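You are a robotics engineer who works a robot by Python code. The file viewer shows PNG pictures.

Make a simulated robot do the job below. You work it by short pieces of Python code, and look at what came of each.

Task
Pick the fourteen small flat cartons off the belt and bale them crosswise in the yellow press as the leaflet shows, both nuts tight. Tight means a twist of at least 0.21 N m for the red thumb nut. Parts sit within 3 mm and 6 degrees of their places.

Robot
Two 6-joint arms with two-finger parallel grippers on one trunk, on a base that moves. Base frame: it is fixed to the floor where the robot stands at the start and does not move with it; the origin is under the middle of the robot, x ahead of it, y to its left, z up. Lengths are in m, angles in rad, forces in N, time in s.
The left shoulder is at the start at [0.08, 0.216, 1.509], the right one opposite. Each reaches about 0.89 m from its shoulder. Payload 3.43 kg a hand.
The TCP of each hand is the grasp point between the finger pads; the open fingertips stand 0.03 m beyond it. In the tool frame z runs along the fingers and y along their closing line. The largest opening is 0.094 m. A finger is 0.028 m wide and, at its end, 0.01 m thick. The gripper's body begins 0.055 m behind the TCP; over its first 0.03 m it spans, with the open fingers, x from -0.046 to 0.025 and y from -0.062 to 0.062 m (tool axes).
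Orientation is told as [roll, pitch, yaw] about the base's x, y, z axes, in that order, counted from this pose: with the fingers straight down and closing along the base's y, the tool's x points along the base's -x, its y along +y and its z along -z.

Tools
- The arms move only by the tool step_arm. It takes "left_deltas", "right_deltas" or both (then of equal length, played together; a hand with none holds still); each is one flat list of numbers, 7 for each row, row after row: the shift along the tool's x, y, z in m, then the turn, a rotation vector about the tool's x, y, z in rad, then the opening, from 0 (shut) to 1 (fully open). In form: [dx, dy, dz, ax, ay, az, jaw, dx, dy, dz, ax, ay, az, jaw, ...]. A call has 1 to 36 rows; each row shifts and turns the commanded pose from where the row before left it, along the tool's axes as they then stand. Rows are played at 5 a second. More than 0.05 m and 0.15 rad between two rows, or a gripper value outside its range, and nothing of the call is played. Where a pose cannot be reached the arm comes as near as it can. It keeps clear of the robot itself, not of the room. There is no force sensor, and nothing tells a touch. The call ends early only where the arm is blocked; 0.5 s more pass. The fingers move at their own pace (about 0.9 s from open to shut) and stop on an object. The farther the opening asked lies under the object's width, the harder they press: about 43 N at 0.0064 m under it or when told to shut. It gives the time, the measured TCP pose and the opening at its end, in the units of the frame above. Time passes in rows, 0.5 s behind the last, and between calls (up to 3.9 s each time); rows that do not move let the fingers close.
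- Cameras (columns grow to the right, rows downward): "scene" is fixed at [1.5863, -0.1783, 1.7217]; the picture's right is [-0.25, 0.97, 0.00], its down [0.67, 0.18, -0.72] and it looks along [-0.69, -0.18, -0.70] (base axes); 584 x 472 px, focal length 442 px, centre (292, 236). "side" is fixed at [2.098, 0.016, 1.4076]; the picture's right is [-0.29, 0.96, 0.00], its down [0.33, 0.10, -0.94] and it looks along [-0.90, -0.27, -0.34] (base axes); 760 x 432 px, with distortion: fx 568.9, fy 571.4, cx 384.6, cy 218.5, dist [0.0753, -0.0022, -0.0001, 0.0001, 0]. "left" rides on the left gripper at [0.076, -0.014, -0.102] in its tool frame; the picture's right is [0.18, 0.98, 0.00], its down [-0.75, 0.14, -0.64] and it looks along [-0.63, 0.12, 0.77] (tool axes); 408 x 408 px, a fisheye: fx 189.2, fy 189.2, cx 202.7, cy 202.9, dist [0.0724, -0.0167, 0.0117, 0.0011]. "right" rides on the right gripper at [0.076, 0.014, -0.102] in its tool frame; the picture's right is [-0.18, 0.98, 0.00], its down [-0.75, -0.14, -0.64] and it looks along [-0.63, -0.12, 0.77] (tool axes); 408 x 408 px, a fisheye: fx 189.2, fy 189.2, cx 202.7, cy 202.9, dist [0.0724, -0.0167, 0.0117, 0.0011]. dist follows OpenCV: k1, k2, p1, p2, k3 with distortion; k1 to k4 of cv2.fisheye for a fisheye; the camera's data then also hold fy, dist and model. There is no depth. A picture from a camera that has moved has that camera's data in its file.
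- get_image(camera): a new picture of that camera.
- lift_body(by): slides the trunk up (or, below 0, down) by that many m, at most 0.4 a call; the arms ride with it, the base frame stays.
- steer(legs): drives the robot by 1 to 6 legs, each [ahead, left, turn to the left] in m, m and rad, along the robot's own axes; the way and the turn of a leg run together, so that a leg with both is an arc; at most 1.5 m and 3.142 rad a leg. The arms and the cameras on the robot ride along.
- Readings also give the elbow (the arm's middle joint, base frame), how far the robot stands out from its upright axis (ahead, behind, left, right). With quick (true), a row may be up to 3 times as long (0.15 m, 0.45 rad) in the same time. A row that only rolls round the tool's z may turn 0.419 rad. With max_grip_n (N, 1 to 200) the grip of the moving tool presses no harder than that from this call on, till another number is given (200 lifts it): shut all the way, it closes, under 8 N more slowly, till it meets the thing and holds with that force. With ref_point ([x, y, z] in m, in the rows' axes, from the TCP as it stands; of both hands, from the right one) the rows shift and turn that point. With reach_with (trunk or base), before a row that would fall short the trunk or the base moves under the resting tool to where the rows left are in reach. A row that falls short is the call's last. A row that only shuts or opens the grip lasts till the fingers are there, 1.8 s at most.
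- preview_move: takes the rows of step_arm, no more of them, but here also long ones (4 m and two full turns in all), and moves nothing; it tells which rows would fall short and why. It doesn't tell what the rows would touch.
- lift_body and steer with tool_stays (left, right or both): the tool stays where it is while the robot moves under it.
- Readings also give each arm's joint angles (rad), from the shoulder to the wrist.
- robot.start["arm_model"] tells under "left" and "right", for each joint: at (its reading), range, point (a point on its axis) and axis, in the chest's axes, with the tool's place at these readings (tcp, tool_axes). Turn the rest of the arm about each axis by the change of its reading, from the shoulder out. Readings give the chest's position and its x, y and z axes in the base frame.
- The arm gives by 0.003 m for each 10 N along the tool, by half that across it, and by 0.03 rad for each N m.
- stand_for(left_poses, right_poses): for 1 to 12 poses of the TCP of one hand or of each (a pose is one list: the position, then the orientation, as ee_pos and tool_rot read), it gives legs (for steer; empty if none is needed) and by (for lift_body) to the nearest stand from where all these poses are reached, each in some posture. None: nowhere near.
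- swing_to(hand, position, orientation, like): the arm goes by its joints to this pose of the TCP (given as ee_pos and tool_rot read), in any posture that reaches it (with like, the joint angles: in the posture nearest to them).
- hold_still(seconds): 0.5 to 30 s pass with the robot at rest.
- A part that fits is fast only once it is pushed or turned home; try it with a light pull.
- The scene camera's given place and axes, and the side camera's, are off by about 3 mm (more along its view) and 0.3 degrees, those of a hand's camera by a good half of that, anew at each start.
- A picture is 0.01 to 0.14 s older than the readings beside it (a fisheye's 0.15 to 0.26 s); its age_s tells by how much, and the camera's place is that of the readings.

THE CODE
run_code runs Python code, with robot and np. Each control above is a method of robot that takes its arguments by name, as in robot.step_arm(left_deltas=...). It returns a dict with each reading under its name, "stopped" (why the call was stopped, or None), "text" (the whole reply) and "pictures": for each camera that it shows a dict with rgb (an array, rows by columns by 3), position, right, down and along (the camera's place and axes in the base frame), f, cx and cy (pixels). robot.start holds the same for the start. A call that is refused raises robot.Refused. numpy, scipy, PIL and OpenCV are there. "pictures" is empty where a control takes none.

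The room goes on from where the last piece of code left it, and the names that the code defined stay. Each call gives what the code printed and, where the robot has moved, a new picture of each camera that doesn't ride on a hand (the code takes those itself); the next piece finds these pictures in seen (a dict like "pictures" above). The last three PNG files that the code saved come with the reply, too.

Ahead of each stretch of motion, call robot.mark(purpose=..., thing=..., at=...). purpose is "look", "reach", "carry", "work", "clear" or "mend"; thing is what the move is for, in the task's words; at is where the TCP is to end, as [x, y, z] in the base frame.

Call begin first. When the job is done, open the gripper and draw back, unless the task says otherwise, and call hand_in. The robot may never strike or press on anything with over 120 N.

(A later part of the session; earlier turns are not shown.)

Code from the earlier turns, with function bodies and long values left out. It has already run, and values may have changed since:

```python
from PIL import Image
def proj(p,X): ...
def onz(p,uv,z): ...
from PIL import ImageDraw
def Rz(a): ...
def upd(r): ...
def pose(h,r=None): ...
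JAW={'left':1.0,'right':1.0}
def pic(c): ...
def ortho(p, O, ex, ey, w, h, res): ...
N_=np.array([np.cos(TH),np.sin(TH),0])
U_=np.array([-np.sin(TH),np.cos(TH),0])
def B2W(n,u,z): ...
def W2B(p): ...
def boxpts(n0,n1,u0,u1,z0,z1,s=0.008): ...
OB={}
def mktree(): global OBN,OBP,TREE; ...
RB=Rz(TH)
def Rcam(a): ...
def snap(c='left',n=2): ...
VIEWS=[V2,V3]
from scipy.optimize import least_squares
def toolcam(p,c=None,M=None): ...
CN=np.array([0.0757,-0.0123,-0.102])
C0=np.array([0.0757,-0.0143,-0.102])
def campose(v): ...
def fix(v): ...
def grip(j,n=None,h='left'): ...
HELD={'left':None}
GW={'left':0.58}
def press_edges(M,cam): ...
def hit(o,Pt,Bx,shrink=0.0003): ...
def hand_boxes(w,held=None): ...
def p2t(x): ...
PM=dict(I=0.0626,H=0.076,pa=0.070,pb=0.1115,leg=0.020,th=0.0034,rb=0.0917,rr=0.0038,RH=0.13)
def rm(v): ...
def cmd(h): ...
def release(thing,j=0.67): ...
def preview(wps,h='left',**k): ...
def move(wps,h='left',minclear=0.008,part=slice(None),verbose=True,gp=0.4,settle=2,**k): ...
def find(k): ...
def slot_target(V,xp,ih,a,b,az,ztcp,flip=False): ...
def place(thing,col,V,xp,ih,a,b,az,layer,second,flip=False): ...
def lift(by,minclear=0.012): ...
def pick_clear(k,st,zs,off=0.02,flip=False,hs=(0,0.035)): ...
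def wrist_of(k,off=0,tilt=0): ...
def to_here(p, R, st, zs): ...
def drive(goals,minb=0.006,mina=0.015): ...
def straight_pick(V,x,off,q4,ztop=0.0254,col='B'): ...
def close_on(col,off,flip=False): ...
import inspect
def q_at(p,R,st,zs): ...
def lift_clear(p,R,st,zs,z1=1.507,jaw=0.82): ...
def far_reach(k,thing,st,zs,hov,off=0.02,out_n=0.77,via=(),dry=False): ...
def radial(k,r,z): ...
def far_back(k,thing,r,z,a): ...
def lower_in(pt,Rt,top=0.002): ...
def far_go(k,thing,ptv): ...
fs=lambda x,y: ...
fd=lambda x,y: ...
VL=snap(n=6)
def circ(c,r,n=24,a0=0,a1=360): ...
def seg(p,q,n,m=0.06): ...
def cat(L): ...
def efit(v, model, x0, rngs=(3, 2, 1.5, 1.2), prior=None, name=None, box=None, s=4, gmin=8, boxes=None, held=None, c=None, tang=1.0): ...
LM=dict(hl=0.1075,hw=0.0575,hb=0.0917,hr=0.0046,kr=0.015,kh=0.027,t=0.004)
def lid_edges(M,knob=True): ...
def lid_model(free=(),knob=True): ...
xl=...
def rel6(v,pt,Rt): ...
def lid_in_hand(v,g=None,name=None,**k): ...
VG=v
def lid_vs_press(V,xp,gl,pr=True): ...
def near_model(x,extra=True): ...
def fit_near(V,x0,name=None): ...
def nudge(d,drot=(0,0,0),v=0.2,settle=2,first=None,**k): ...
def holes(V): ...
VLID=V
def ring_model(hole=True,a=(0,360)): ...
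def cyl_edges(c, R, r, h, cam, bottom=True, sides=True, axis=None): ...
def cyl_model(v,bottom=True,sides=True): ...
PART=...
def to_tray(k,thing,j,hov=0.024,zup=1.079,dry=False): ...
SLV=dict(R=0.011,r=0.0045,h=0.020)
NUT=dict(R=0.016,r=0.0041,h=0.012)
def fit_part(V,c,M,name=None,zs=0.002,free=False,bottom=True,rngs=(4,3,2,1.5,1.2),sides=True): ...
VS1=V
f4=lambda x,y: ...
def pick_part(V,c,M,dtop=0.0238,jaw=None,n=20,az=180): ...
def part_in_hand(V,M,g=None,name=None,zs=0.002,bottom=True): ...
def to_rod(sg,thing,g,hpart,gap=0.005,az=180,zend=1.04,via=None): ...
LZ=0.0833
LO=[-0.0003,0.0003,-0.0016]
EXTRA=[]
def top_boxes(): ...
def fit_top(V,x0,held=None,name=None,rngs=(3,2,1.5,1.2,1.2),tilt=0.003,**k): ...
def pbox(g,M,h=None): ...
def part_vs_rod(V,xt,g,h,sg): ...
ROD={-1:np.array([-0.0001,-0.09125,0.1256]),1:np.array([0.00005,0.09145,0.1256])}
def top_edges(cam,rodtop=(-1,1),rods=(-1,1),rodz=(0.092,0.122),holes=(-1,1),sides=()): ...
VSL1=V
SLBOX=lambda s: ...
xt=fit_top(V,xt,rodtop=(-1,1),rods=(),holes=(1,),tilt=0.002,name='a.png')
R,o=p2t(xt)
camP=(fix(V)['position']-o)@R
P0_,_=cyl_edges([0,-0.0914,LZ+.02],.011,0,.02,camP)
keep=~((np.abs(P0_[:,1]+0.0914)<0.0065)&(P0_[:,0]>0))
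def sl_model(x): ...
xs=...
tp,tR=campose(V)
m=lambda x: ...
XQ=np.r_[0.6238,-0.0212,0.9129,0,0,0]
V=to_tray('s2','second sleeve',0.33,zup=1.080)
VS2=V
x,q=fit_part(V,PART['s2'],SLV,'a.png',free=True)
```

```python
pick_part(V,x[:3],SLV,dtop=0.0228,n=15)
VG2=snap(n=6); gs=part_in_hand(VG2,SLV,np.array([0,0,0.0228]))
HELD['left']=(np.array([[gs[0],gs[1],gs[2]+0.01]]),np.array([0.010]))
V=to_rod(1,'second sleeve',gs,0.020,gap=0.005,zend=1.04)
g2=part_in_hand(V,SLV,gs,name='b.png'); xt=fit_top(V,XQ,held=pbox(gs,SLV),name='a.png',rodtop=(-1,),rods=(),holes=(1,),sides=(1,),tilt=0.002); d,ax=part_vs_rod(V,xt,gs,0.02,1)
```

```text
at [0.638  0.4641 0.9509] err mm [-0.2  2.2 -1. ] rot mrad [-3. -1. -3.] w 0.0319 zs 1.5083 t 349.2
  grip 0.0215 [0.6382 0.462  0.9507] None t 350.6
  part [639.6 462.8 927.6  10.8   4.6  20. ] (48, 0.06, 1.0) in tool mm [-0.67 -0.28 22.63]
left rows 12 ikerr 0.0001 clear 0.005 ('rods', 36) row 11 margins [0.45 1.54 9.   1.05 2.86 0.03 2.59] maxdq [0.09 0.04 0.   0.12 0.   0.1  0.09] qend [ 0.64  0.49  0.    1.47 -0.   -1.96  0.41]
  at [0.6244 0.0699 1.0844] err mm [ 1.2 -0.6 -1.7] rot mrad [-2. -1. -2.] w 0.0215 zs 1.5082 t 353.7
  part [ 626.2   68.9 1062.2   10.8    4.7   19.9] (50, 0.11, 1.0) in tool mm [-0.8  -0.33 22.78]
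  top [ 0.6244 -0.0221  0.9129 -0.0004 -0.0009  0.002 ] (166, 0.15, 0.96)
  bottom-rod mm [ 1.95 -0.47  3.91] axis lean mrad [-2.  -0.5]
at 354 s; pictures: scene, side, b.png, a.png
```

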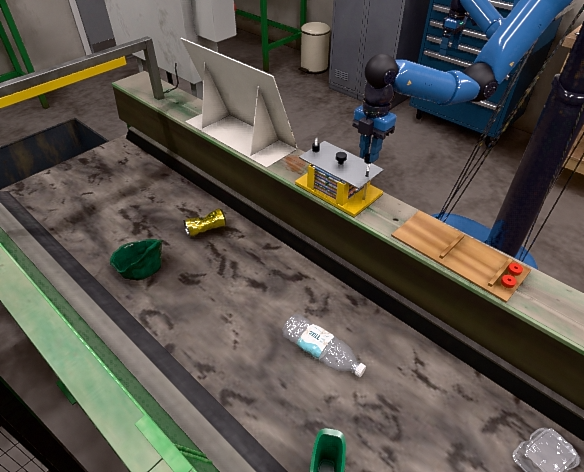

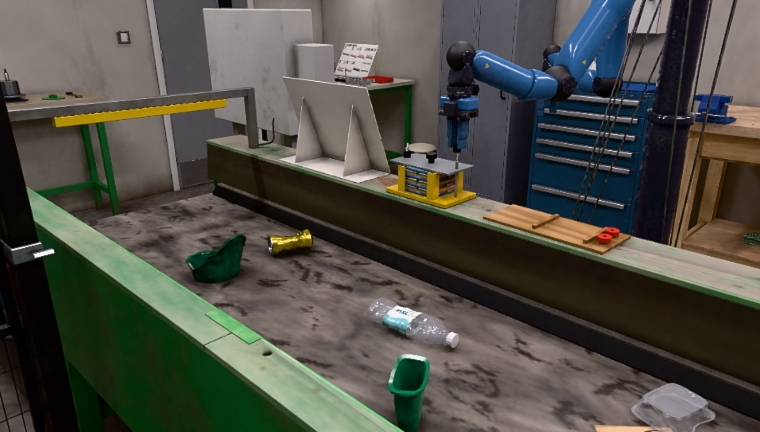

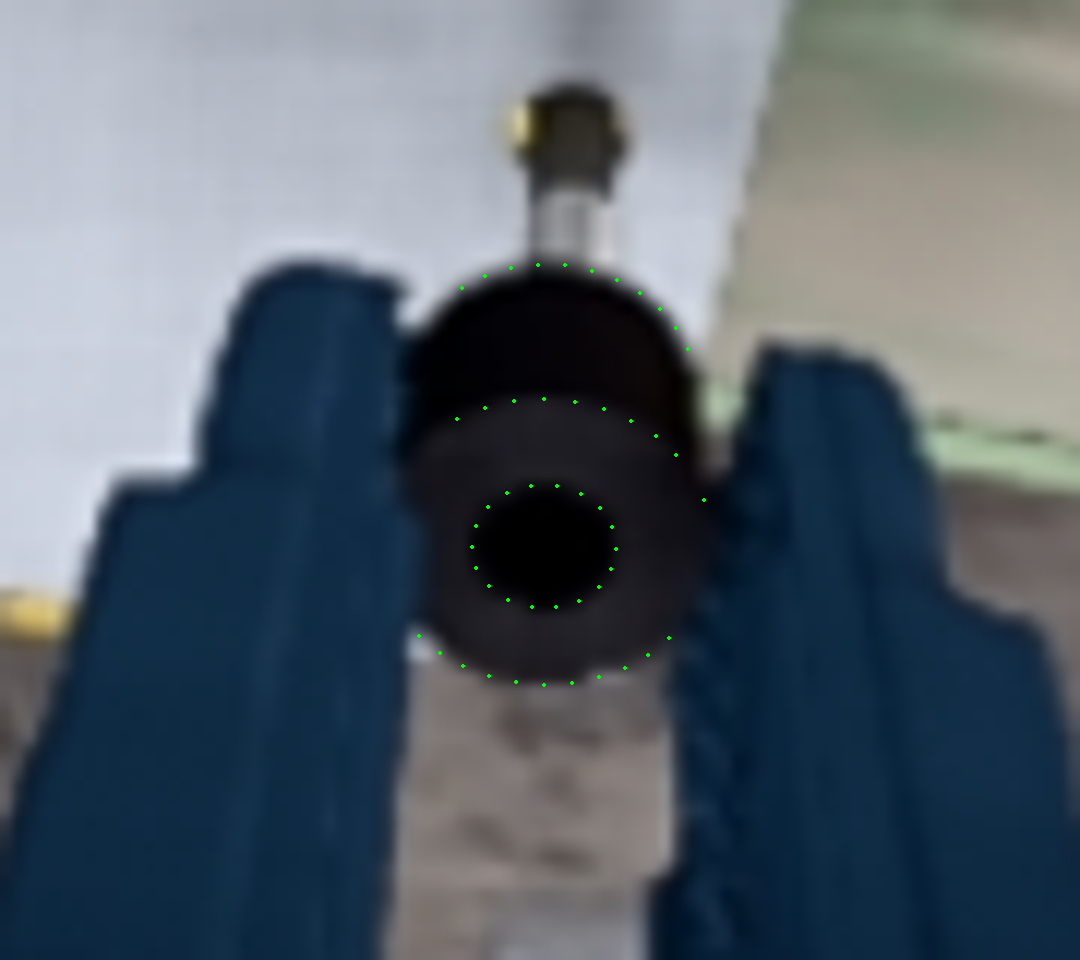

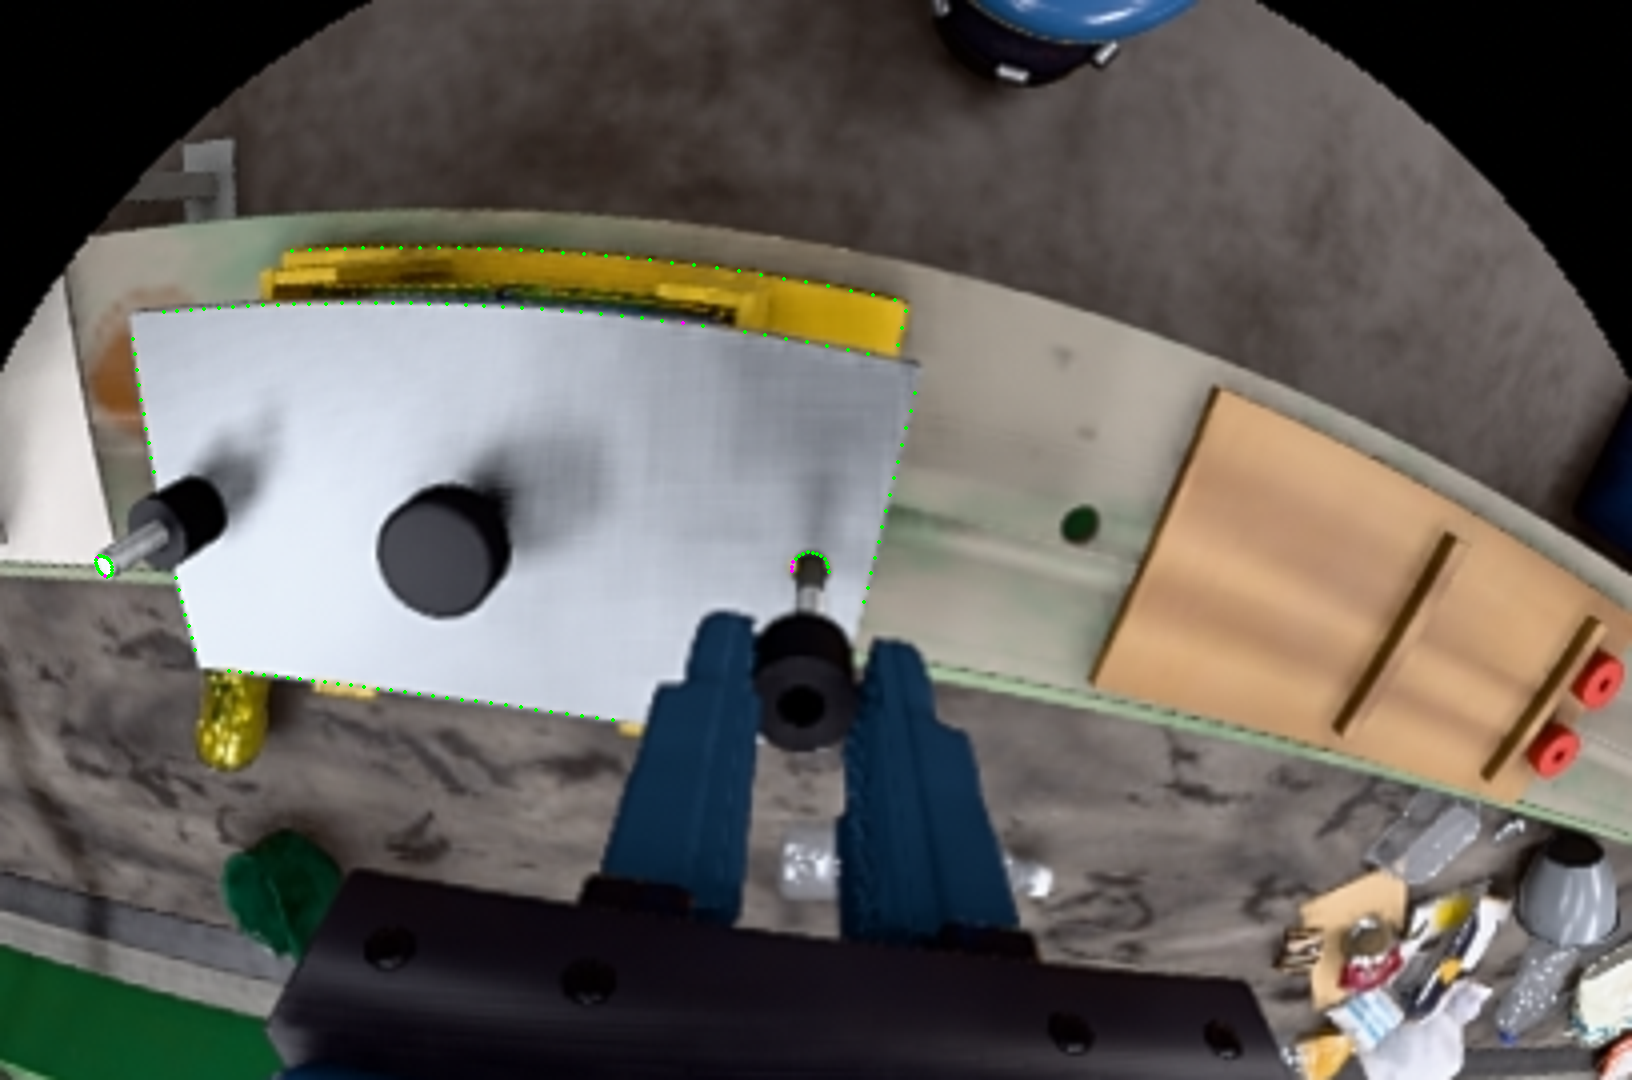

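```python
def rod_side(V,xt,sg,z=(0.088,0.099),name=None):
    R,o=p2t(xt); cam=(fix(V)['position']-o)@R; dd=ROD[sg][:2]-cam[:2]; nr=np.array([-dd[1],dd[0]])/np.linalg.norm(dd)
    def m(x):
        P_,D=cat([seg(tuple(ROD[sg][:2]+(x[0]+e*x[1])*nr)+(z[0],),tuple(ROD[sg][:2]+(x[0]+e*x[1])*nr)+(z[1],),10) for e in(-1,1)]); return P_@R.T+o,D@R.T
    uv=proj(fix(V),R@np.r_[ROD[sg][:2],z[0]]+o)[0].round().astype(int)
    x,q=efit(V,m,[0,0.0038],rngs=(1.5,1,1),tang=0.3,name=name,box=(uv[0]-18,uv[1]-12,uv[0]+18,uv[1]+24),s=26); print('  rod side mm',(x[0]*nr*1e3).round(2),'r',round(x[1]*1e3,2),q); return x[0]*nr
rod_side(V,xt,1,name='a.png')
def fit_lo(V,xt,held,**k):
    # the lid may have crept: free its offset against the base plate, posts and rod tops
    cpos=fix(V)['position']; L0=list(LO)
    def m(x):
        LO[:]=x[6:9]; R,o=p2t(x); cam=(cpos-o)@R; P_,D=top_edges(cam,**k); P2,D2=press_edges(PM,cam); P_,D=np.vstack([P_,P2[96:-56]]),np.vstack([D,D2[96:-56]]); return P_@R.T+o,D@R.T
    def bx(x,W,c):
        R,o=p2t(x); return hit((c-o)@R,(W-o)@R,top_boxes())
    x,q=efit(V,m,np.r_[xt,L0],rngs=(1.5,1.2,1.2),prior=lambda x:np.r_[np.repeat(x[3:5]/0.002*.3,5),np.repeat((x[2]-0.9128)/0.004*.3,5)],held=held,boxes=bx,tang=0.5); LO[:]=L0; print('  press',x[:6],'lid off',(x[6:]*1e3).round(2),q); return x
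x9=fit_lo(V,xt,pbox(gs,SLV),rodtop=(-1,),rods=(1,),rodz=(0.088,0.099),holes=(),sides=(1,)); part_vs_rod(V,x9[:6],gs,0.02,1); rod_side(V,x9[:6],1)
x8=fit_lo(VSL1,XQ,None,rodtop=(-1,1),rods=(1,),holes=(),sides=()); x7=fit_lo(VLID,XQ,None,rodtop=(-1,1),rods=(-1,1),holes=(),sides=(-1,1))
```

```text
rod side mm [-0.11  0.65] r 3.7 (19, 0.09, 1.0)
  press [ 0.6244 -0.0215  0.9131 -0.0002 -0.0003  0.0015] lid off [-0.52 -0.34 -1.06] (264, 0.17, 0.94)
  bottom-rod mm [ 1.81 -1.03  3.7 ] axis lean mrad [-1.3 -0.7]
  rod side mm [-0.02  0.11] r 3.7 (20, 0.07, 1.0)
  press [ 0.6243 -0.0215  0.9133  0.001  -0.0012 -0.0002] lid off [-0.28  0.24 -2.36] (288, 0.2, 0.91)
  press [ 0.6237 -0.0198  0.9128 -0.0005  0.      0.0005] lid off [-0.23 -0.05 -1.6 ] (300, 0.14, 0.97)
at 354 s; pictures: a.png
```

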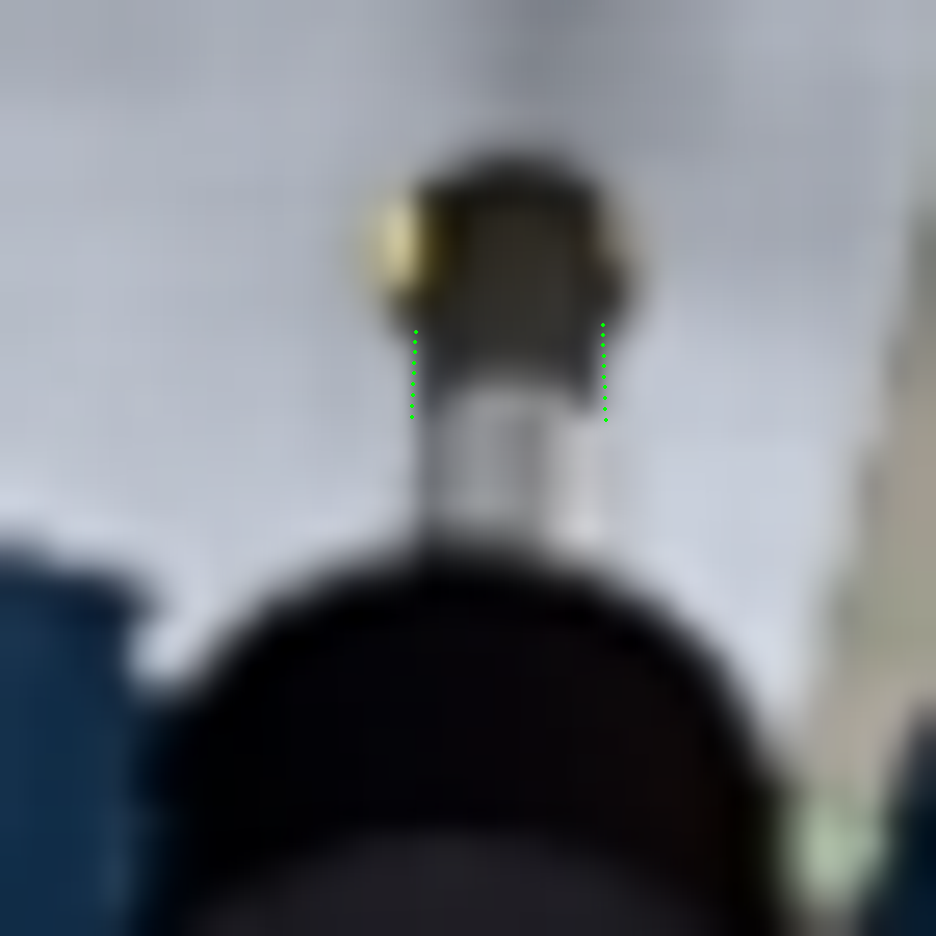

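```python
gs=0.5*(gs+g2)
def look_rod(sg,g,M,h,x0,box_h=None,name=None):
    pic('left'); V=snap(n=6); hb=pbox(g,M,box_h); xt=fit_top(V,x0,held=hb,rodtop=(-sg,),rods=(),holes=(),sides=(sg,) if sg>0 else (),tilt=0.002,name=name)
    x9=fit_lo(V,xt,hb,rodtop=(-sg,),rods=(sg,),rodz=(0.088,0.099),holes=(),sides=(sg,) if sg>0 else ()); d,ax=part_vs_rod(V,x9[:6],g,h,sg); return V,x9[:6],d
nudge((-0.0016,0.0010,-0.002),v=0.1)
V,xt,d=look_rod(1,gs,SLV,0.02,x9[:6])
```

```text
at [0.6217 0.0711 1.0832] err mm [-0.4 -0.2 -0.2] rot mrad [-2. -1. -2.] w 0.0215 zs 1.5082 t 354.6
  top [ 0.624  -0.0219  0.9137 -0.0001 -0.0018  0.0011] (154, 0.16, 0.99)
  press [ 0.6239 -0.0212  0.9139 -0.0002 -0.0009  0.    ] lid off [-0.38 -0.52 -1.45] (272, 0.15, 0.97)
  bottom-rod mm [-0.3  -0.17  1.54] axis lean mrad [-0.2 -1.4]
at 355 s; pictures: scene, side
```

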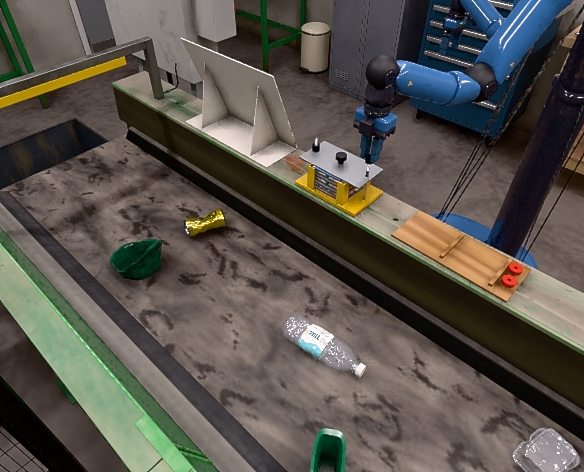

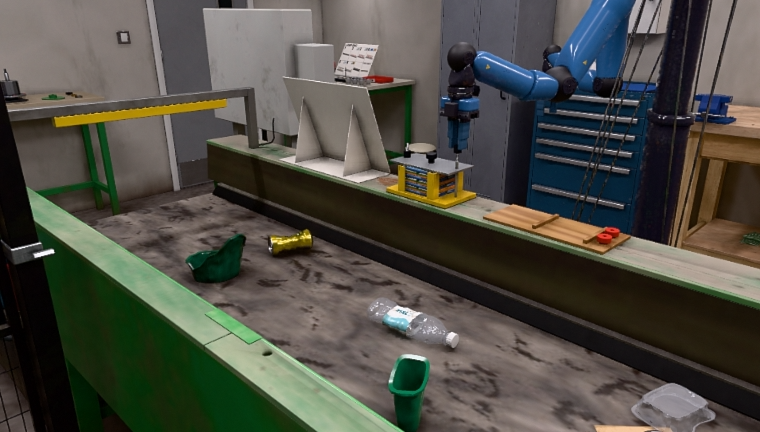

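```python
nudge((0.0002,0.0001,-0.007),v=0.1)
V,xt,d=look_rod(1,gs,SLV,0.02,xt); g2=part_in_hand(V,SLV,gs,name='b.png')
```

```text
at [0.6224 0.0707 1.0763] err mm [ 0.1 -0.7 -0.1] rot mrad [-1. -1. -1.] w 0.0215 zs 1.5082 t 355.7
  top [ 0.6224 -0.0197  0.9135  0.     -0.0007  0.0008] (155, 0.16, 1.0)
  press [ 0.6223 -0.0192  0.9136 -0.     -0.0003  0.0012] lid off [-0.3  -0.32 -3.03] (260, 0.15, 0.97)
  bottom-rod mm [-0.01 -0.06 -4.88] axis lean mrad [-1.3 -0.6]
  part [ 622.5   72.2 1053.9   10.8    4.6   19.8] (47, 0.09, 1.0) in tool mm [-0.97 -0.29 23.1 ]
at 356 s; pictures: scene, side, b.png
```

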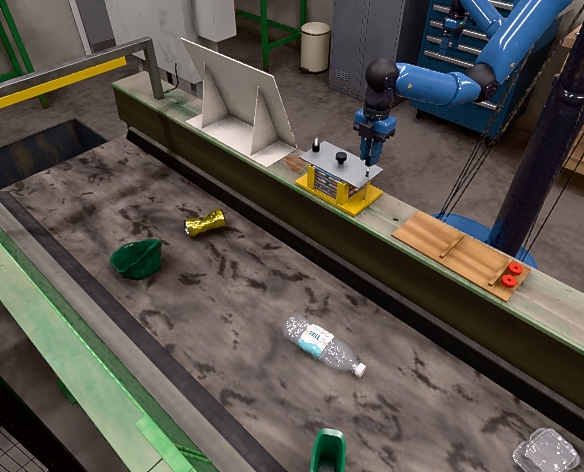

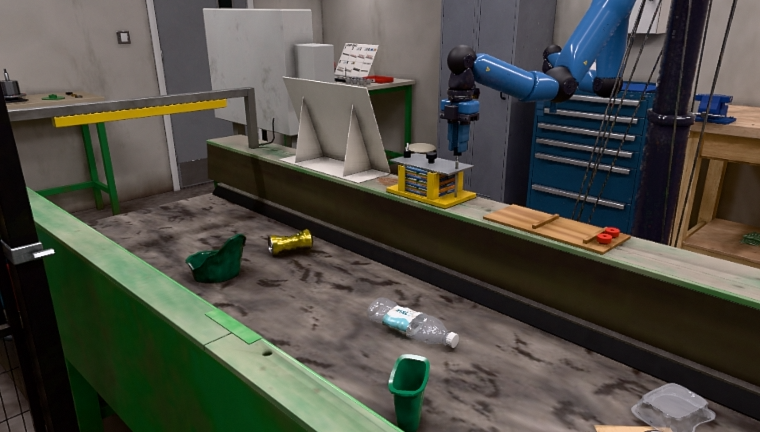

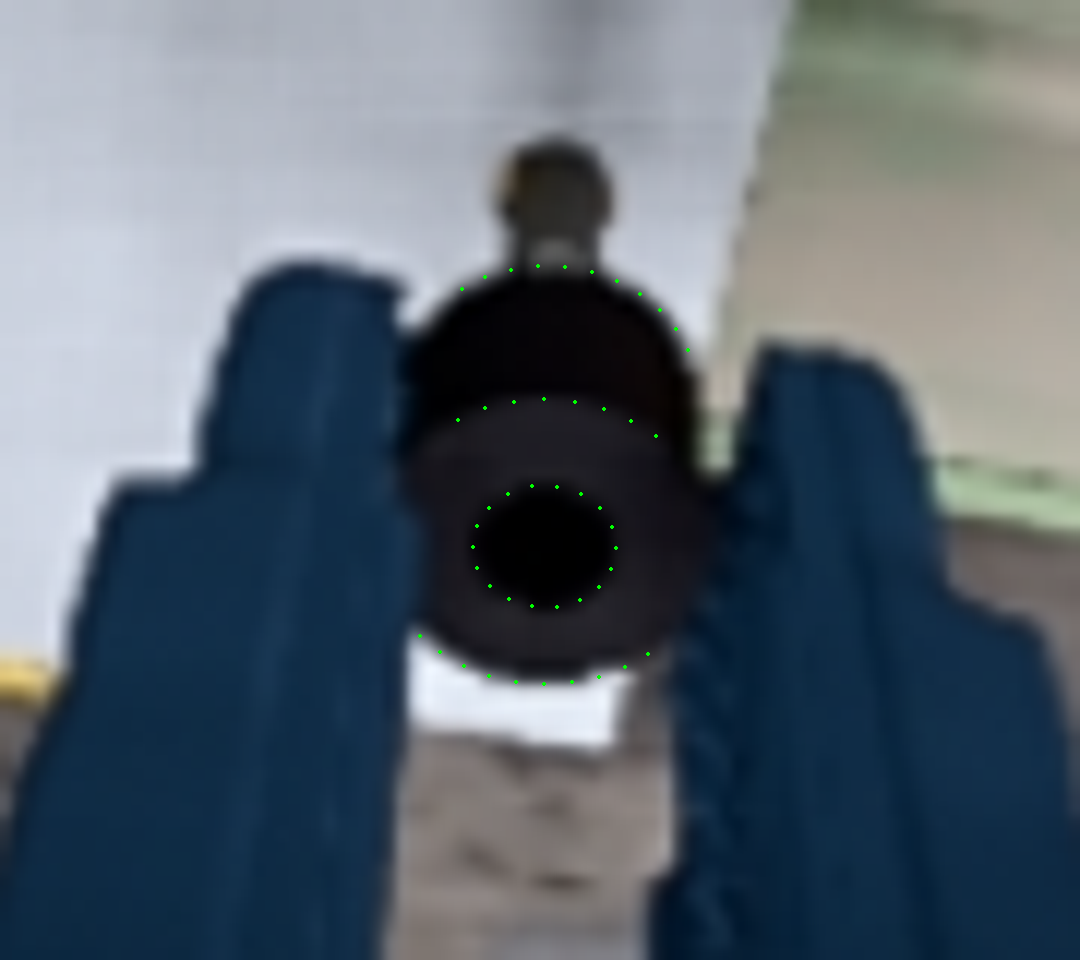

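```python
nudge((0,0,-0.0370),v=0.25,settle=0)
robot.mark(purpose='clear',thing='second sleeve',at=[float(x) for x in pose('left')[0]+[0,0,0.045]])
grip(0.36); HELD['left']=None; GW['left']=0; upd(robot.hold_still(seconds=0.5))
V=snap(n=8); VSL2=V; EXTRA[:]=[SLBOX(-1),SLBOX(1)]
xt=fit_top(V,xt,rodtop=(-1,1),rods=(),holes=(),tilt=0.002,name='a.png',sides=(1,))
R,o=p2t(xt); camP=(fix(V)['position']-o)@R
P0_,_=cyl_edges([0,0.0914,LZ+.02],.011,0,.02,camP); keep=~((np.abs(P0_[:,1]-0.0914)<0.0065)&(P0_[:,0]>0))
xs,q=efit(V,sl_model,[0,0.0914,0.011,0.02],rngs=(2,1.5,1.2,1.2),tang=0.4,gmin=6); print((xs*1e3).round(2),q)
```

```text
at [0.622  0.0719 1.0373] err mm [-0.2  0.6 -2.1] rot mrad [-1.  2. -1.] w 0.0215 zs 1.5082 t 357.2
  grip 0.0345 [0.6212 0.0717 1.0394] None t 357.9
  top [ 0.6241 -0.0215  0.9132 -0.001  -0.0014 -0.0015] (155, 0.16, 0.95)
[ 0.82 92.07 10.76 19.89] (45, 0.07, 1.0)
at 358 s; pictures: scene, side, a.png
```

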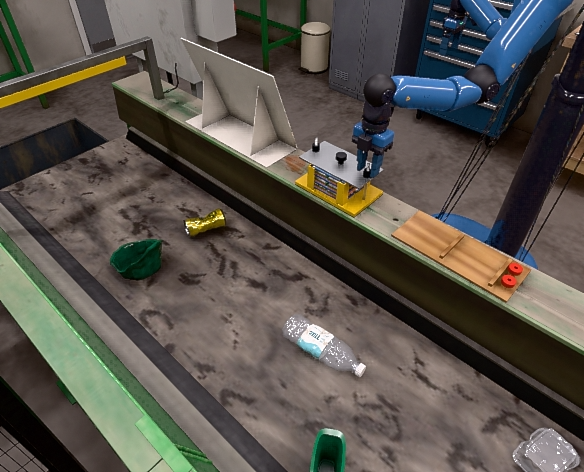

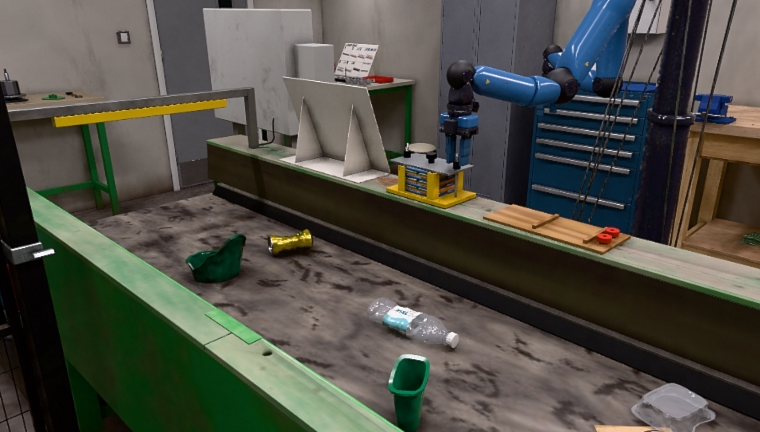

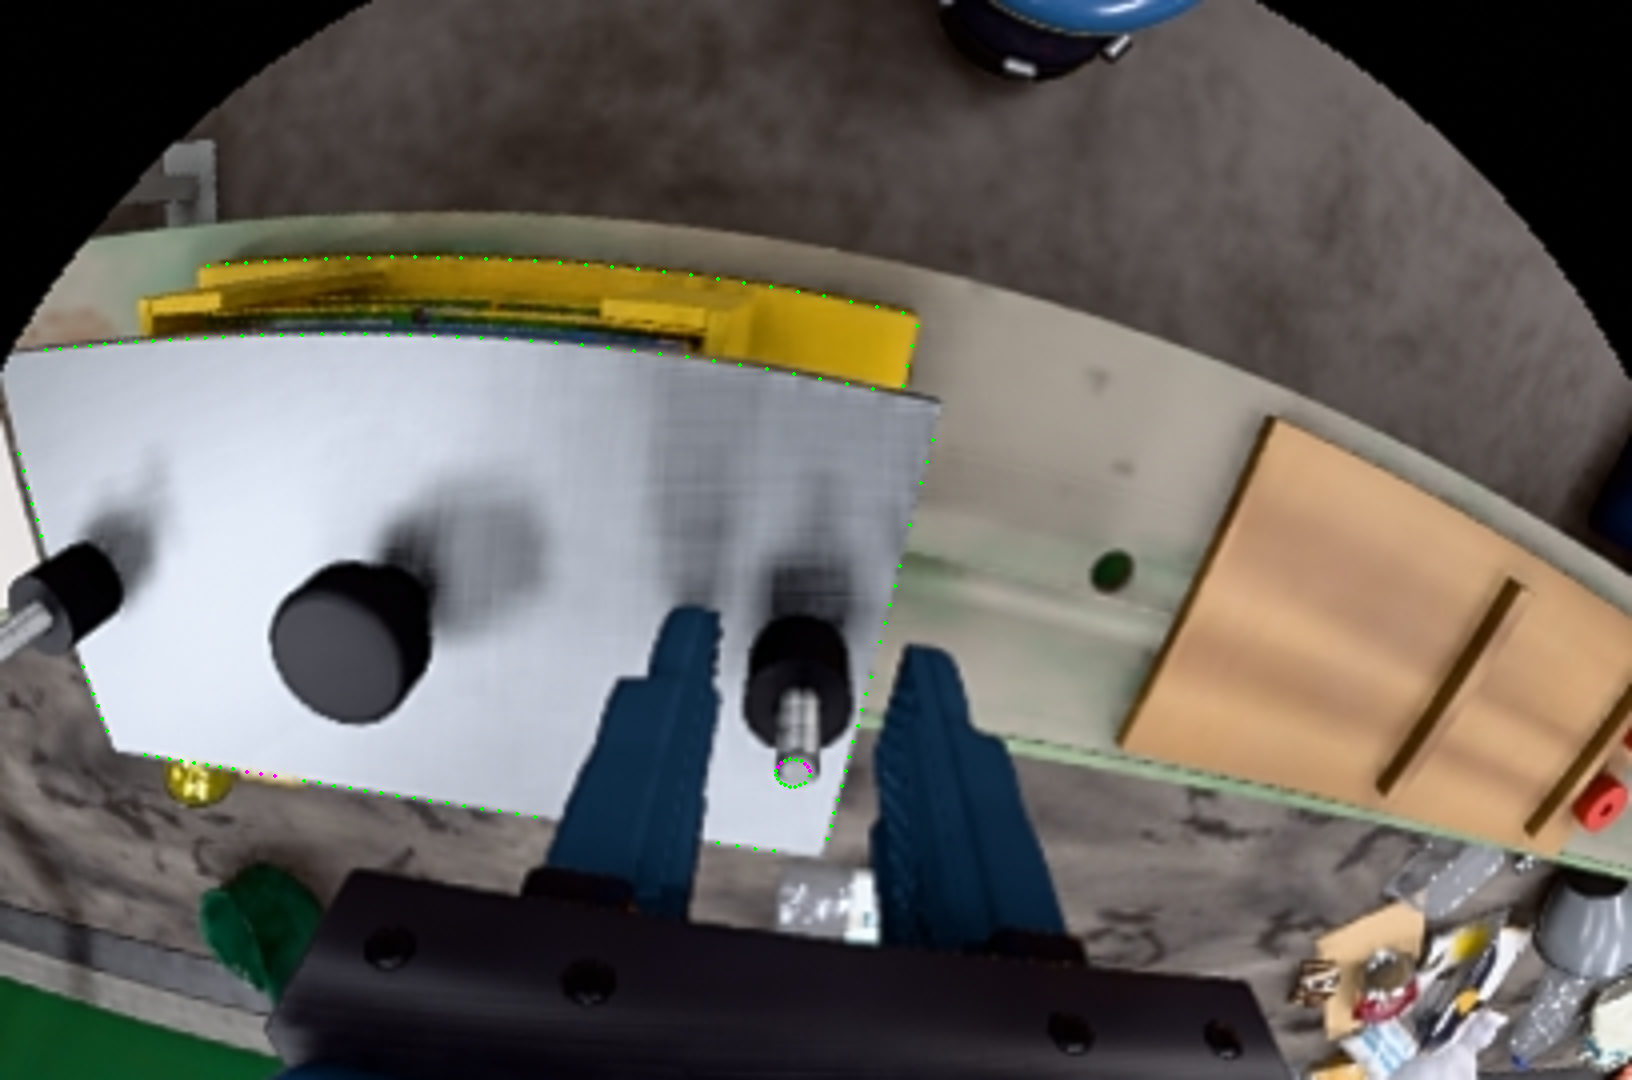

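```python
iS1=[i for i,w in enumerate(VIEWS) if w is VS1][0]; VG1=VIEWS[iS1+1]
im=Image.new('RGB',(1600,800))
for k,(w,p) in enumerate(((VS1,'n1'),(VS1,'n2'),(VG1,'n1'),(VG1,'n2'),(VS2,'n1'),(VS2,'n2'),(VG2,'n1'),(VG2,'n2'))):
    c={'n1':(0.6445,0.5061),'n2':(0.5962,0.5017)}[p]
    a=ortho(fix(w),B2W(c[0],c[1],0.925),U_,-N_,0.044,0.044,0.00011); im.paste(Image.fromarray(a),(400*(k//2),400*(k%2)))
im.save('a.png')
for kw in ({},{'ref_point':[0.0005,0,0]}):
  for row in ([0,0,0,0,0,0.418,0.36],[0,0,0.0001,0,0,0.418,0.36],[0.0002,0,0,0,0,0.418,0.36],[0,0,0,0,0,0.418,0.5]):
    try: print(kw,row,robot.preview_move(left_deltas=row,**kw)['text'][:150])
    except Exception as e: print(kw,row,'refused',str(e)[:200])
```

```text
{} [0, 0, 0, 0, 0, 0.418, 0.36] every row is in reach
{} [0, 0, 0.0001, 0, 0, 0.418, 0.36] every row is in reach
{} [0.0002, 0, 0, 0, 0, 0.418, 0.36] every row is in reach
{} [0, 0, 0, 0, 0, 0.418, 0.5] every row is in reach
{'ref_point': [0.0005, 0, 0]} [0, 0, 0, 0, 0, 0.418, 0.36] every row is in reach
{'ref_point': [0.0005, 0, 0]} [0, 0, 0.0001, 0, 0, 0.418, 0.36] every row is in reach
{'ref_point': [0.0005, 0, 0]} [0.0002, 0, 0, 0, 0, 0.418, 0.36] every row is in reach
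{'ref_point': [0.0005, 0, 0]} [0, 0, 0, 0, 0, 0.418, 0.5] every row is in reach
at 358 s; pictures: scene, side, a.png
```

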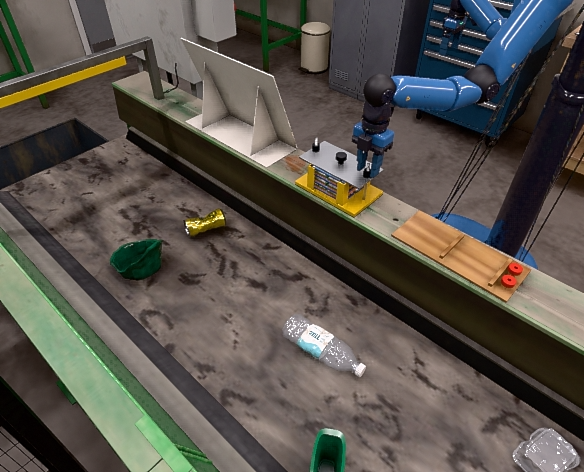

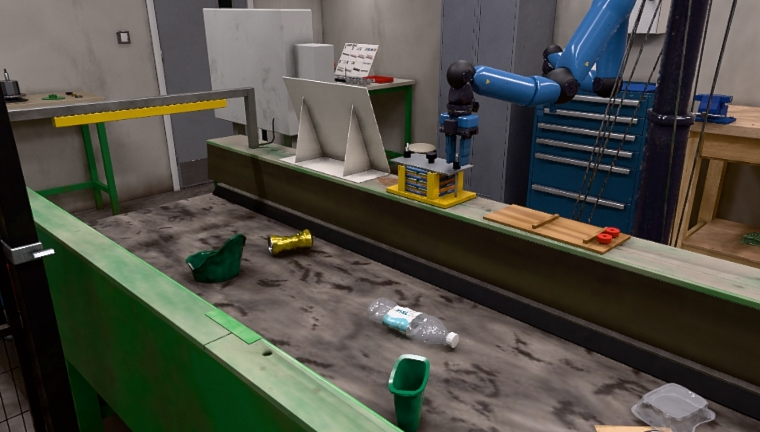

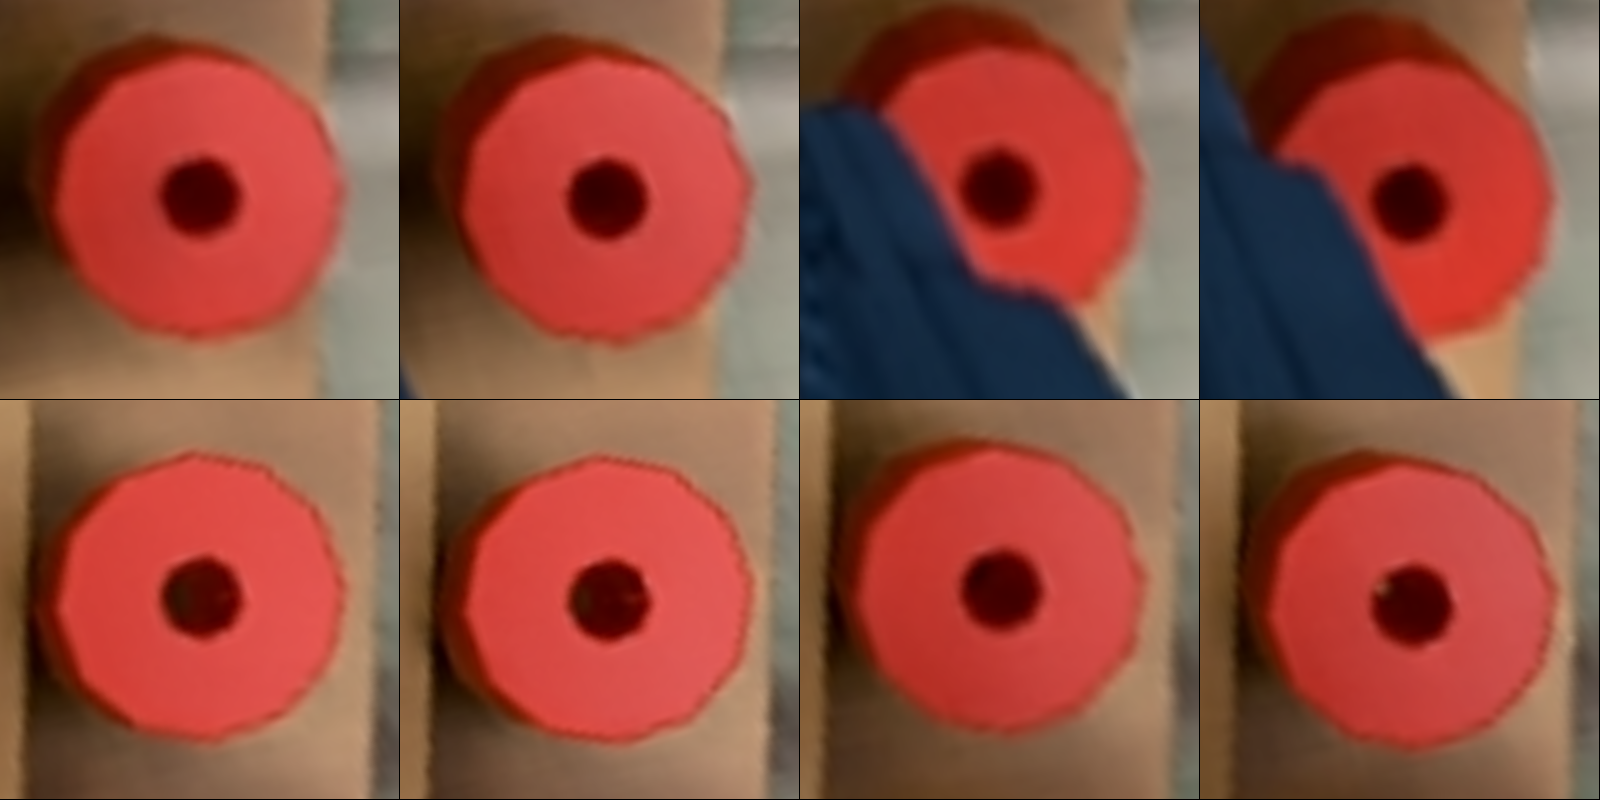

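```python
def poly(c,R,phi,n=3):
    t=phi+np.arange(13)*np.pi/6; Vx=np.array(c)+R*np.c_[np.cos(t),np.sin(t),0*t]; return cat([seg(Vx[i],Vx[i+1],n,.2) for i in range(12)])
WN=dict(zt=0.9078,psi=0.0,n0=0.5555,n1=0.689,u0=0.210,u1=0.529,r2u=0.4795,r1u=0.345,rw=0.0045,rh=0.009,rn0=0.5685,rn1=0.677,s1n=0.6747,s1u=0.4615,s2n=0.6389,s2u=0.4622,
 n1n=0.6445,n1u=0.5061,n1p=0.05,n2n=0.5962,n2u=0.5017,n2p=0.05,H=0.0172,R=0.016,r=0.0043,l0=xl[0],l1=xl[1]-.001,l2=xl[2]-.001,l3=xl[3],l4=xl[4],l5=xl[5])
for k in('s2',): pass
WN['r1u']=float(W2B(onz(fix(VS2),f4(326,244),0.9168)[0])[1]); print(WN['r1u'],W2B(onz(fix(VS2),f4(962,325),0.9168)[0]),W2B(onz(fix(VS2),f4(360,692),0.9168)[0]),W2B(onz(fix(VS2),f4(1188,340),0.9078)[0]))
def tray_world(P,items):
    T=lambda p:(Rz(P['psi'])@(np.array(p,float)-[0.62,0.48,0]))+[0.62,0.48,0]; z=P['zt']; L=[]
    L+=[seg(T((P['n0'],P['u0'],z)),T((P['n0'],P['u1'],z)),50,.02),seg(T((P['n0'],P['u1'],z)),T((P['n1'],P['u1'],z)),30,.03)]
    for k in ('r2u',)+(('r1u',) if 'r1' in items else ()):
        for s in(-1,1): L.append(seg(T((P['rn0'],P[k]+s*P['rw'],z+P['rh'])),T((P['rn1'],P[k]+s*P['rw'],z+P['rh'])),20,.04))
        L.append(seg(T((P['rn0'],P[k]-P['rw'],z+P['rh'])),T((P['rn0'],P[k]+P['rw'],z+P['rh'])),4,.25))
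    for k in('s1','s2'):
        if k in items: c=(P[k+'n'],P[k+'u'],z+0.0199); L+=[circ(c,0.0108,28),circ(c,0.0046,16)]
    for k in('n1','n2'):
        if k in items: c=(P[k+'n'],P[k+'u'],z+P['H']); L+=[poly(c,P['R'],P[k+'p']),circ(c,P['r'],16)]
    if 'lid' in items:
        Rl=rm(np.array([P['l3'],P['l4'],P['l5']])); P_,D=lid_edges(LM,False); L.append((P_@Rl.T+[P['l0'],P['l1'],P['l2']],D@Rl.T))
    return cat(L)
def tray_boxes(P,items):
    z=P['zt']; B=[]
    for k in('s1','s2','n1','n2'):
        if k in items:
            r,h=(0.0112,0.019) if k[0]=='s' else (0.0163,P['H']-.001); B.append([[P[k+'n']-r,P[k+'u']-r,z],[P[k+'n']+r,P[k+'u']+r,z+h]])
    return np.array(B)
def bundle(views,W0,rngs=(3,2,1.5,1.2,1.2),draw=None):
    keys=list(W0); x=np.r_[[W0[k] for k in keys],np.zeros(6*len(views))]; nk=len(keys)
    def cam(v,d):
        c=dict(fix(v)); Rr=rm(d[3:]); tp=campose(v)[0]; c['position']=tp+Rr@(c['position']-tp)+d[:3]
        for a in('right','down','along'): c[a]=Rr@np.array(c[a])
        return c
    for rng in rngs:
        P=dict(zip(keys,x)); obs=[]
        for j,(v,items) in enumerate(views):
            c=cam(v,x[nk+6*j:nk+6*j+6]); B,D=tray_world(P,items); W=B@RB.T; uv=proj(c,W); tp,tR=campose(v)
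            ok=(uv.min(1)>4)&(uv.max(1)<403)&(np.hypot(*(uv-203).T)<215)&~hit(CN,(W-tp)@tR,hand_boxes(v['r']['left_gripper_width']))&~hit(W2B(c['position']),B,tray_boxes(P,items))
            tg=proj(c,W+1e-4*D@RB.T)-uv; tg/=np.linalg.norm(tg,axis=1)[:,None]; nrm=np.c_[-tg[:,1],tg[:,0]]; off,g=sub_edge2(v,uv,nrm,rng,0.4); ok&=g>8
            obs.append((ok,uv+off[:,None]*nrm,nrm,np.minimum(g,30)/30))
        def f(x):
            P=dict(zip(keys,x)); r=[]
            for j,((v,items),(ok,tgt,nrm,wt)) in enumerate(zip(views,obs)):
                d=x[nk+6*j:nk+6*j+6]; r+=[(((proj(cam(v,d),tray_world(P,items)[0]@RB.T)-tgt)*nrm).sum(1)*wt)[ok]]
            d=x[nk:].reshape(-1,6); return np.r_[np.concatenate(r),(d[:,:3]/0.001*.25).ravel(),(d[:,3:]/0.002*.25).ravel(),(x[:nk]-[W0[k] for k in keys])*2]
        r=least_squares(f,x,loss='cauchy',f_scale=0.4,x_scale=1e-3,max_nfev=12); x=r.x
    n=sum(o[0].sum() for o in obs); res=r.fun[:n]; print(n,np.median(np.abs(res)).round(3),(np.abs(res)<.6).mean().round(3))
    P=dict(zip(keys,x)); cams=[cam(v,x[nk+6*j:nk+6*j+6]) for j,(v,_) in enumerate(views)]; print((x[nk:].reshape(-1,6)*1e3).round(1))
    if draw is not None:
        v,items=views[draw]; im=Image.fromarray(v['rgb'][:270]).resize((1632,1080),Image.BICUBIC); d=ImageDraw.Draw(im)
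        for a,b in (proj(cams[draw],tray_world(P,items)[0]@RB.T)[obs[draw][0]]+.5)*4: d.ellipse([a-1.5,b-1.5,a+1.5,b+1.5],fill=(0,255,0))
        im.save('a.png')
    return P,cams
ALL=('s1','s2','n1','n2')
TV=[(VL,ALL+('lid',)),(VG,ALL+('lid',)),(VS1,ALL+('r1',)),(VG1,('s2','n1','n2','r1')),(VS2,('s2','n1','n2','r1')),(VG2,('n1','n2','r1'))]
WP,cams=bundle(TV,WN,draw=4); print({k:round(v*1e3,2) for k,v in WP.items()})
```

```text
0.35031466805876127 [0.5672 0.4797 0.9168] [0.6741 0.3479 0.9168] [0.5562 0.5299 0.9078]
1842 0.105 0.988
[[-0.3  0.1 -1.   0.3 -1.1  0.2]
 [ 0.2  1.5  0.3 -1.4 -1.8  0.2]
 [ 0.3  0.2 -0.1  0.4 -0.3 -0.6]
 [-0.3 -0.4  0.   1.7 -0.5  0.7]
 [ 1.2 -0.3 -0.   1.6 -1.   0. ]
 [-0.9 -0.6  0.5 -1.2 -1.9 -0.1]]
{'zt': np.float64(909.04), 'psi': np.float64(-21.96), 'n0': np.float64(556.06), 'n1': np.float64(683.9), 'u0': np.float64(239.4), 'u1': np.float64(528.28), 'r2u': np.float64(479.08), 'r1u': np.float64(350.19), 'rw': np.float64(4.71), 'rh': np.float64(9.87), 'rn0': np.float64(569.05), 'rn1': np.float64(674.51), 's1n': np.float64(673.91), 's1u': np.float64(461.78), 's2n': np.float64(638.72), 's2u': np.float64(462.43), 'n1n': np.float64(644.17), 'n1u': np.float64(506.11), 'n1p': np.float64(99.68), 'n2n': np.float64(596.14), 'n2u': np.float64(502.05), 'n2p': np.float64(83.88), 'H': np.float64(17.06), 'R': np.float64(15.93), 'r': np.float64(4.27), 'l0': np.float64(618.94), 'l1': np.float64(329.19), 'l2': np.float64(923.03), 'l3': np.float64(79.68), 'l4': np.float64(-0.85), 'l5': np.float64(-61.36)}
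at 358 s; pictures: a.png
```

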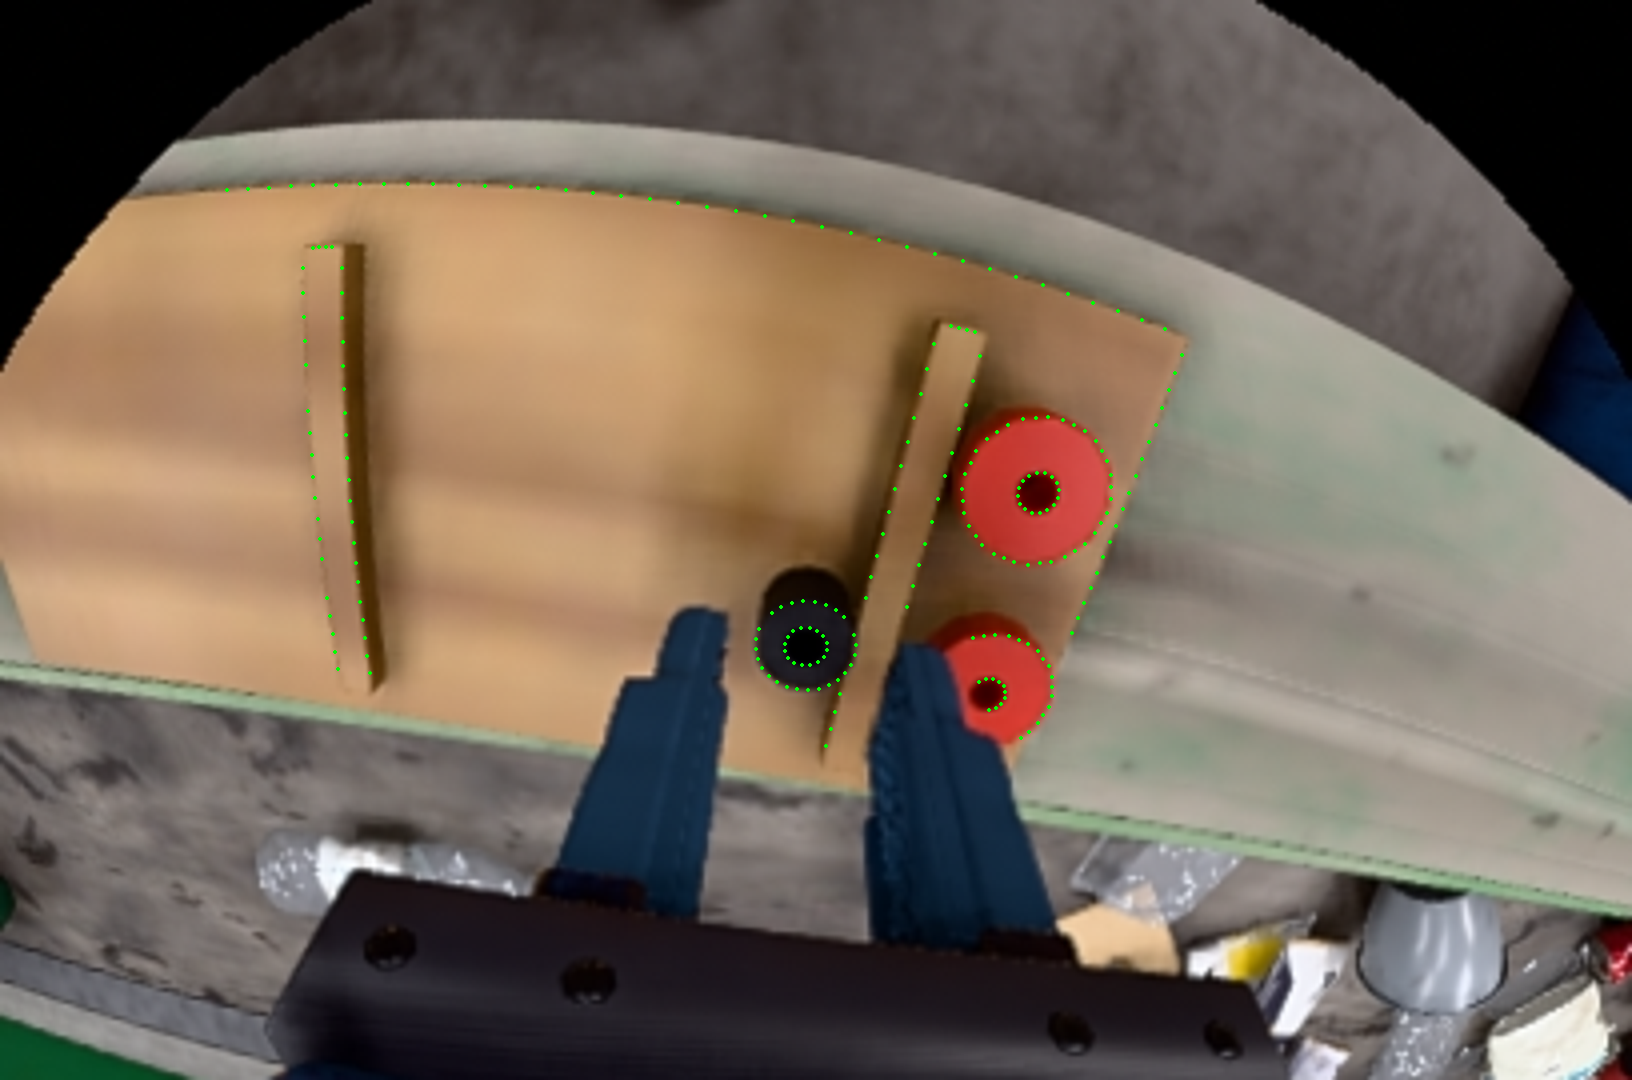

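```python
NUT.update(R=0.01593,r=0.00427,h=0.012,H=0.017)
PART['n1']=np.array([WP['n1n'],WP['n1u'],WP['zt']+WP['H']]); PART['n2']=np.array([WP['n2n'],WP['n2u'],WP['zt']+WP['H']])
OB['sleeves']=np.vstack([boxpts(XQ[0]-.009,XQ[0]+.009,XQ[1]+s*.0914-.009,XQ[1]+s*.0914+.009,0.996,1.016,0.004) for s in(-1,1)]); mktree()
def to_nut(k,thing,az,j=0.385,hov=0.028,zup=1.080,via=None):
    b=W2B(cmd('left')[0]); t=PART[k]+[0,0,0.0195]; robot.mark(purpose='reach',thing=thing,at=[float(x) for x in B2W(*t)]); JAW['left']=max(JAW['left'],j)
    wps=[dict(p=B2W(b[0],b[1],zup),r=0.012,v=0.6)]+(via or [])+[dict(p=B2W(0.64,0.15,zup),r=0.05,**({'R':Rcam(200)} if not via else {})),dict(p=B2W(t[0],t[1]-0.03,t[2]+hov+0.03),R=Rcam(az),j=j,r=0.04),dict(p=B2W(t[0],t[1],t[2]+hov),v=0.7)]
    move(wps,minclear=-0.004,settle=3); pic('left'); return snap(n=8)
def fit_nut(V,c,phi,name=None,zs=0.003,rngs=(3,2,1.5,1.2,1.2),bore=True,held=None,tilt=False):
    def m(x):
        P_,D=cat([poly((0,0,0),NUT['R'],x[3],4)]+([circ((0,0,0),x[4],16)] if bore else [])); Rr=rm(np.r_[x[5:7],0]); return (P_@Rr.T+x[:3])@RB.T,D@Rr.T@RB.T
    uv=proj(fix(V),B2W(*c))[0].round().astype(int); box=(uv[0]-40,uv[1]-40,uv[0]+40,uv[1]+35)
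    x,q=efit(V,m,np.r_[c,phi,NUT['r'],0,0],rngs=rngs,tang=0.4,prior=lambda x:np.r_[(x[2]-c[2])/zs*.5,(x[4]-NUT['r'])*3e3,x[5:7]*(3 if tilt else 1e3)],name=name,box=box,s=13,gmin=8,held=held)
    tp,tR=campose(V); g=tR.T@(RB@x[:3]-tp); az=np.degrees(np.arctan2(*W2B(tR[:,0])[1::-1])); rel=(np.degrees(x[3])-az)%30-15
    print('  nut',(x[:3]*1e3).round(1),'phi %.1f'%(np.degrees(x[3])%30),'flat-vs-pad %.1f deg'%rel,'bore %.2f'%(x[4]*1e3),(x[5:7]*1e3).round(0) if tilt else '',q,'in tool mm',(g*1e3).round(2)); return x,g,rel
V=to_nut('n1','first nut',260.7); VN1=V
x,g,rel=fit_nut(V,PART['n1'],WP['n1p'],'a.png'); x2,g2,_=fit_nut(V,PART['n2'],WP['n2p']); Image.fromarray(V['rgb'][:270]).resize((1632,1080),Image.BICUBIC).save('b.png')
```

```text
left rows 14 ikerr 0.0000 clear 0.008 ('rods', 32) row 0 margins [0.38 1.55 9.   0.96 2.86 0.05 2.01] maxdq [0.09 0.04 0.   0.13 0.   0.09 0.07] qend [ 1.49  0.56  0.    0.99  0.   -1.55  0.97]
  at [0.642  0.5059 0.9739] err mm [-2.1 -0.2  0.3] rot mrad [2. 4. 6.] w 0.0364 zs 1.5082 t 361.8
  nut [643.9 506.4 925.5] phi 6.2 flat-vs-pad 0.2 deg bore 4.31  (59, 0.16, 0.97) in tool mm [-0.81 -1.62 48.66]
  nut [595.8 502.1 925.2] phi 3.3 flat-vs-pad -2.7 deg bore 4.29  (54, 0.12, 0.98) in tool mm [10.92 45.25 49.11]
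at 362 s; pictures: scene, side, a.png, b.png
```

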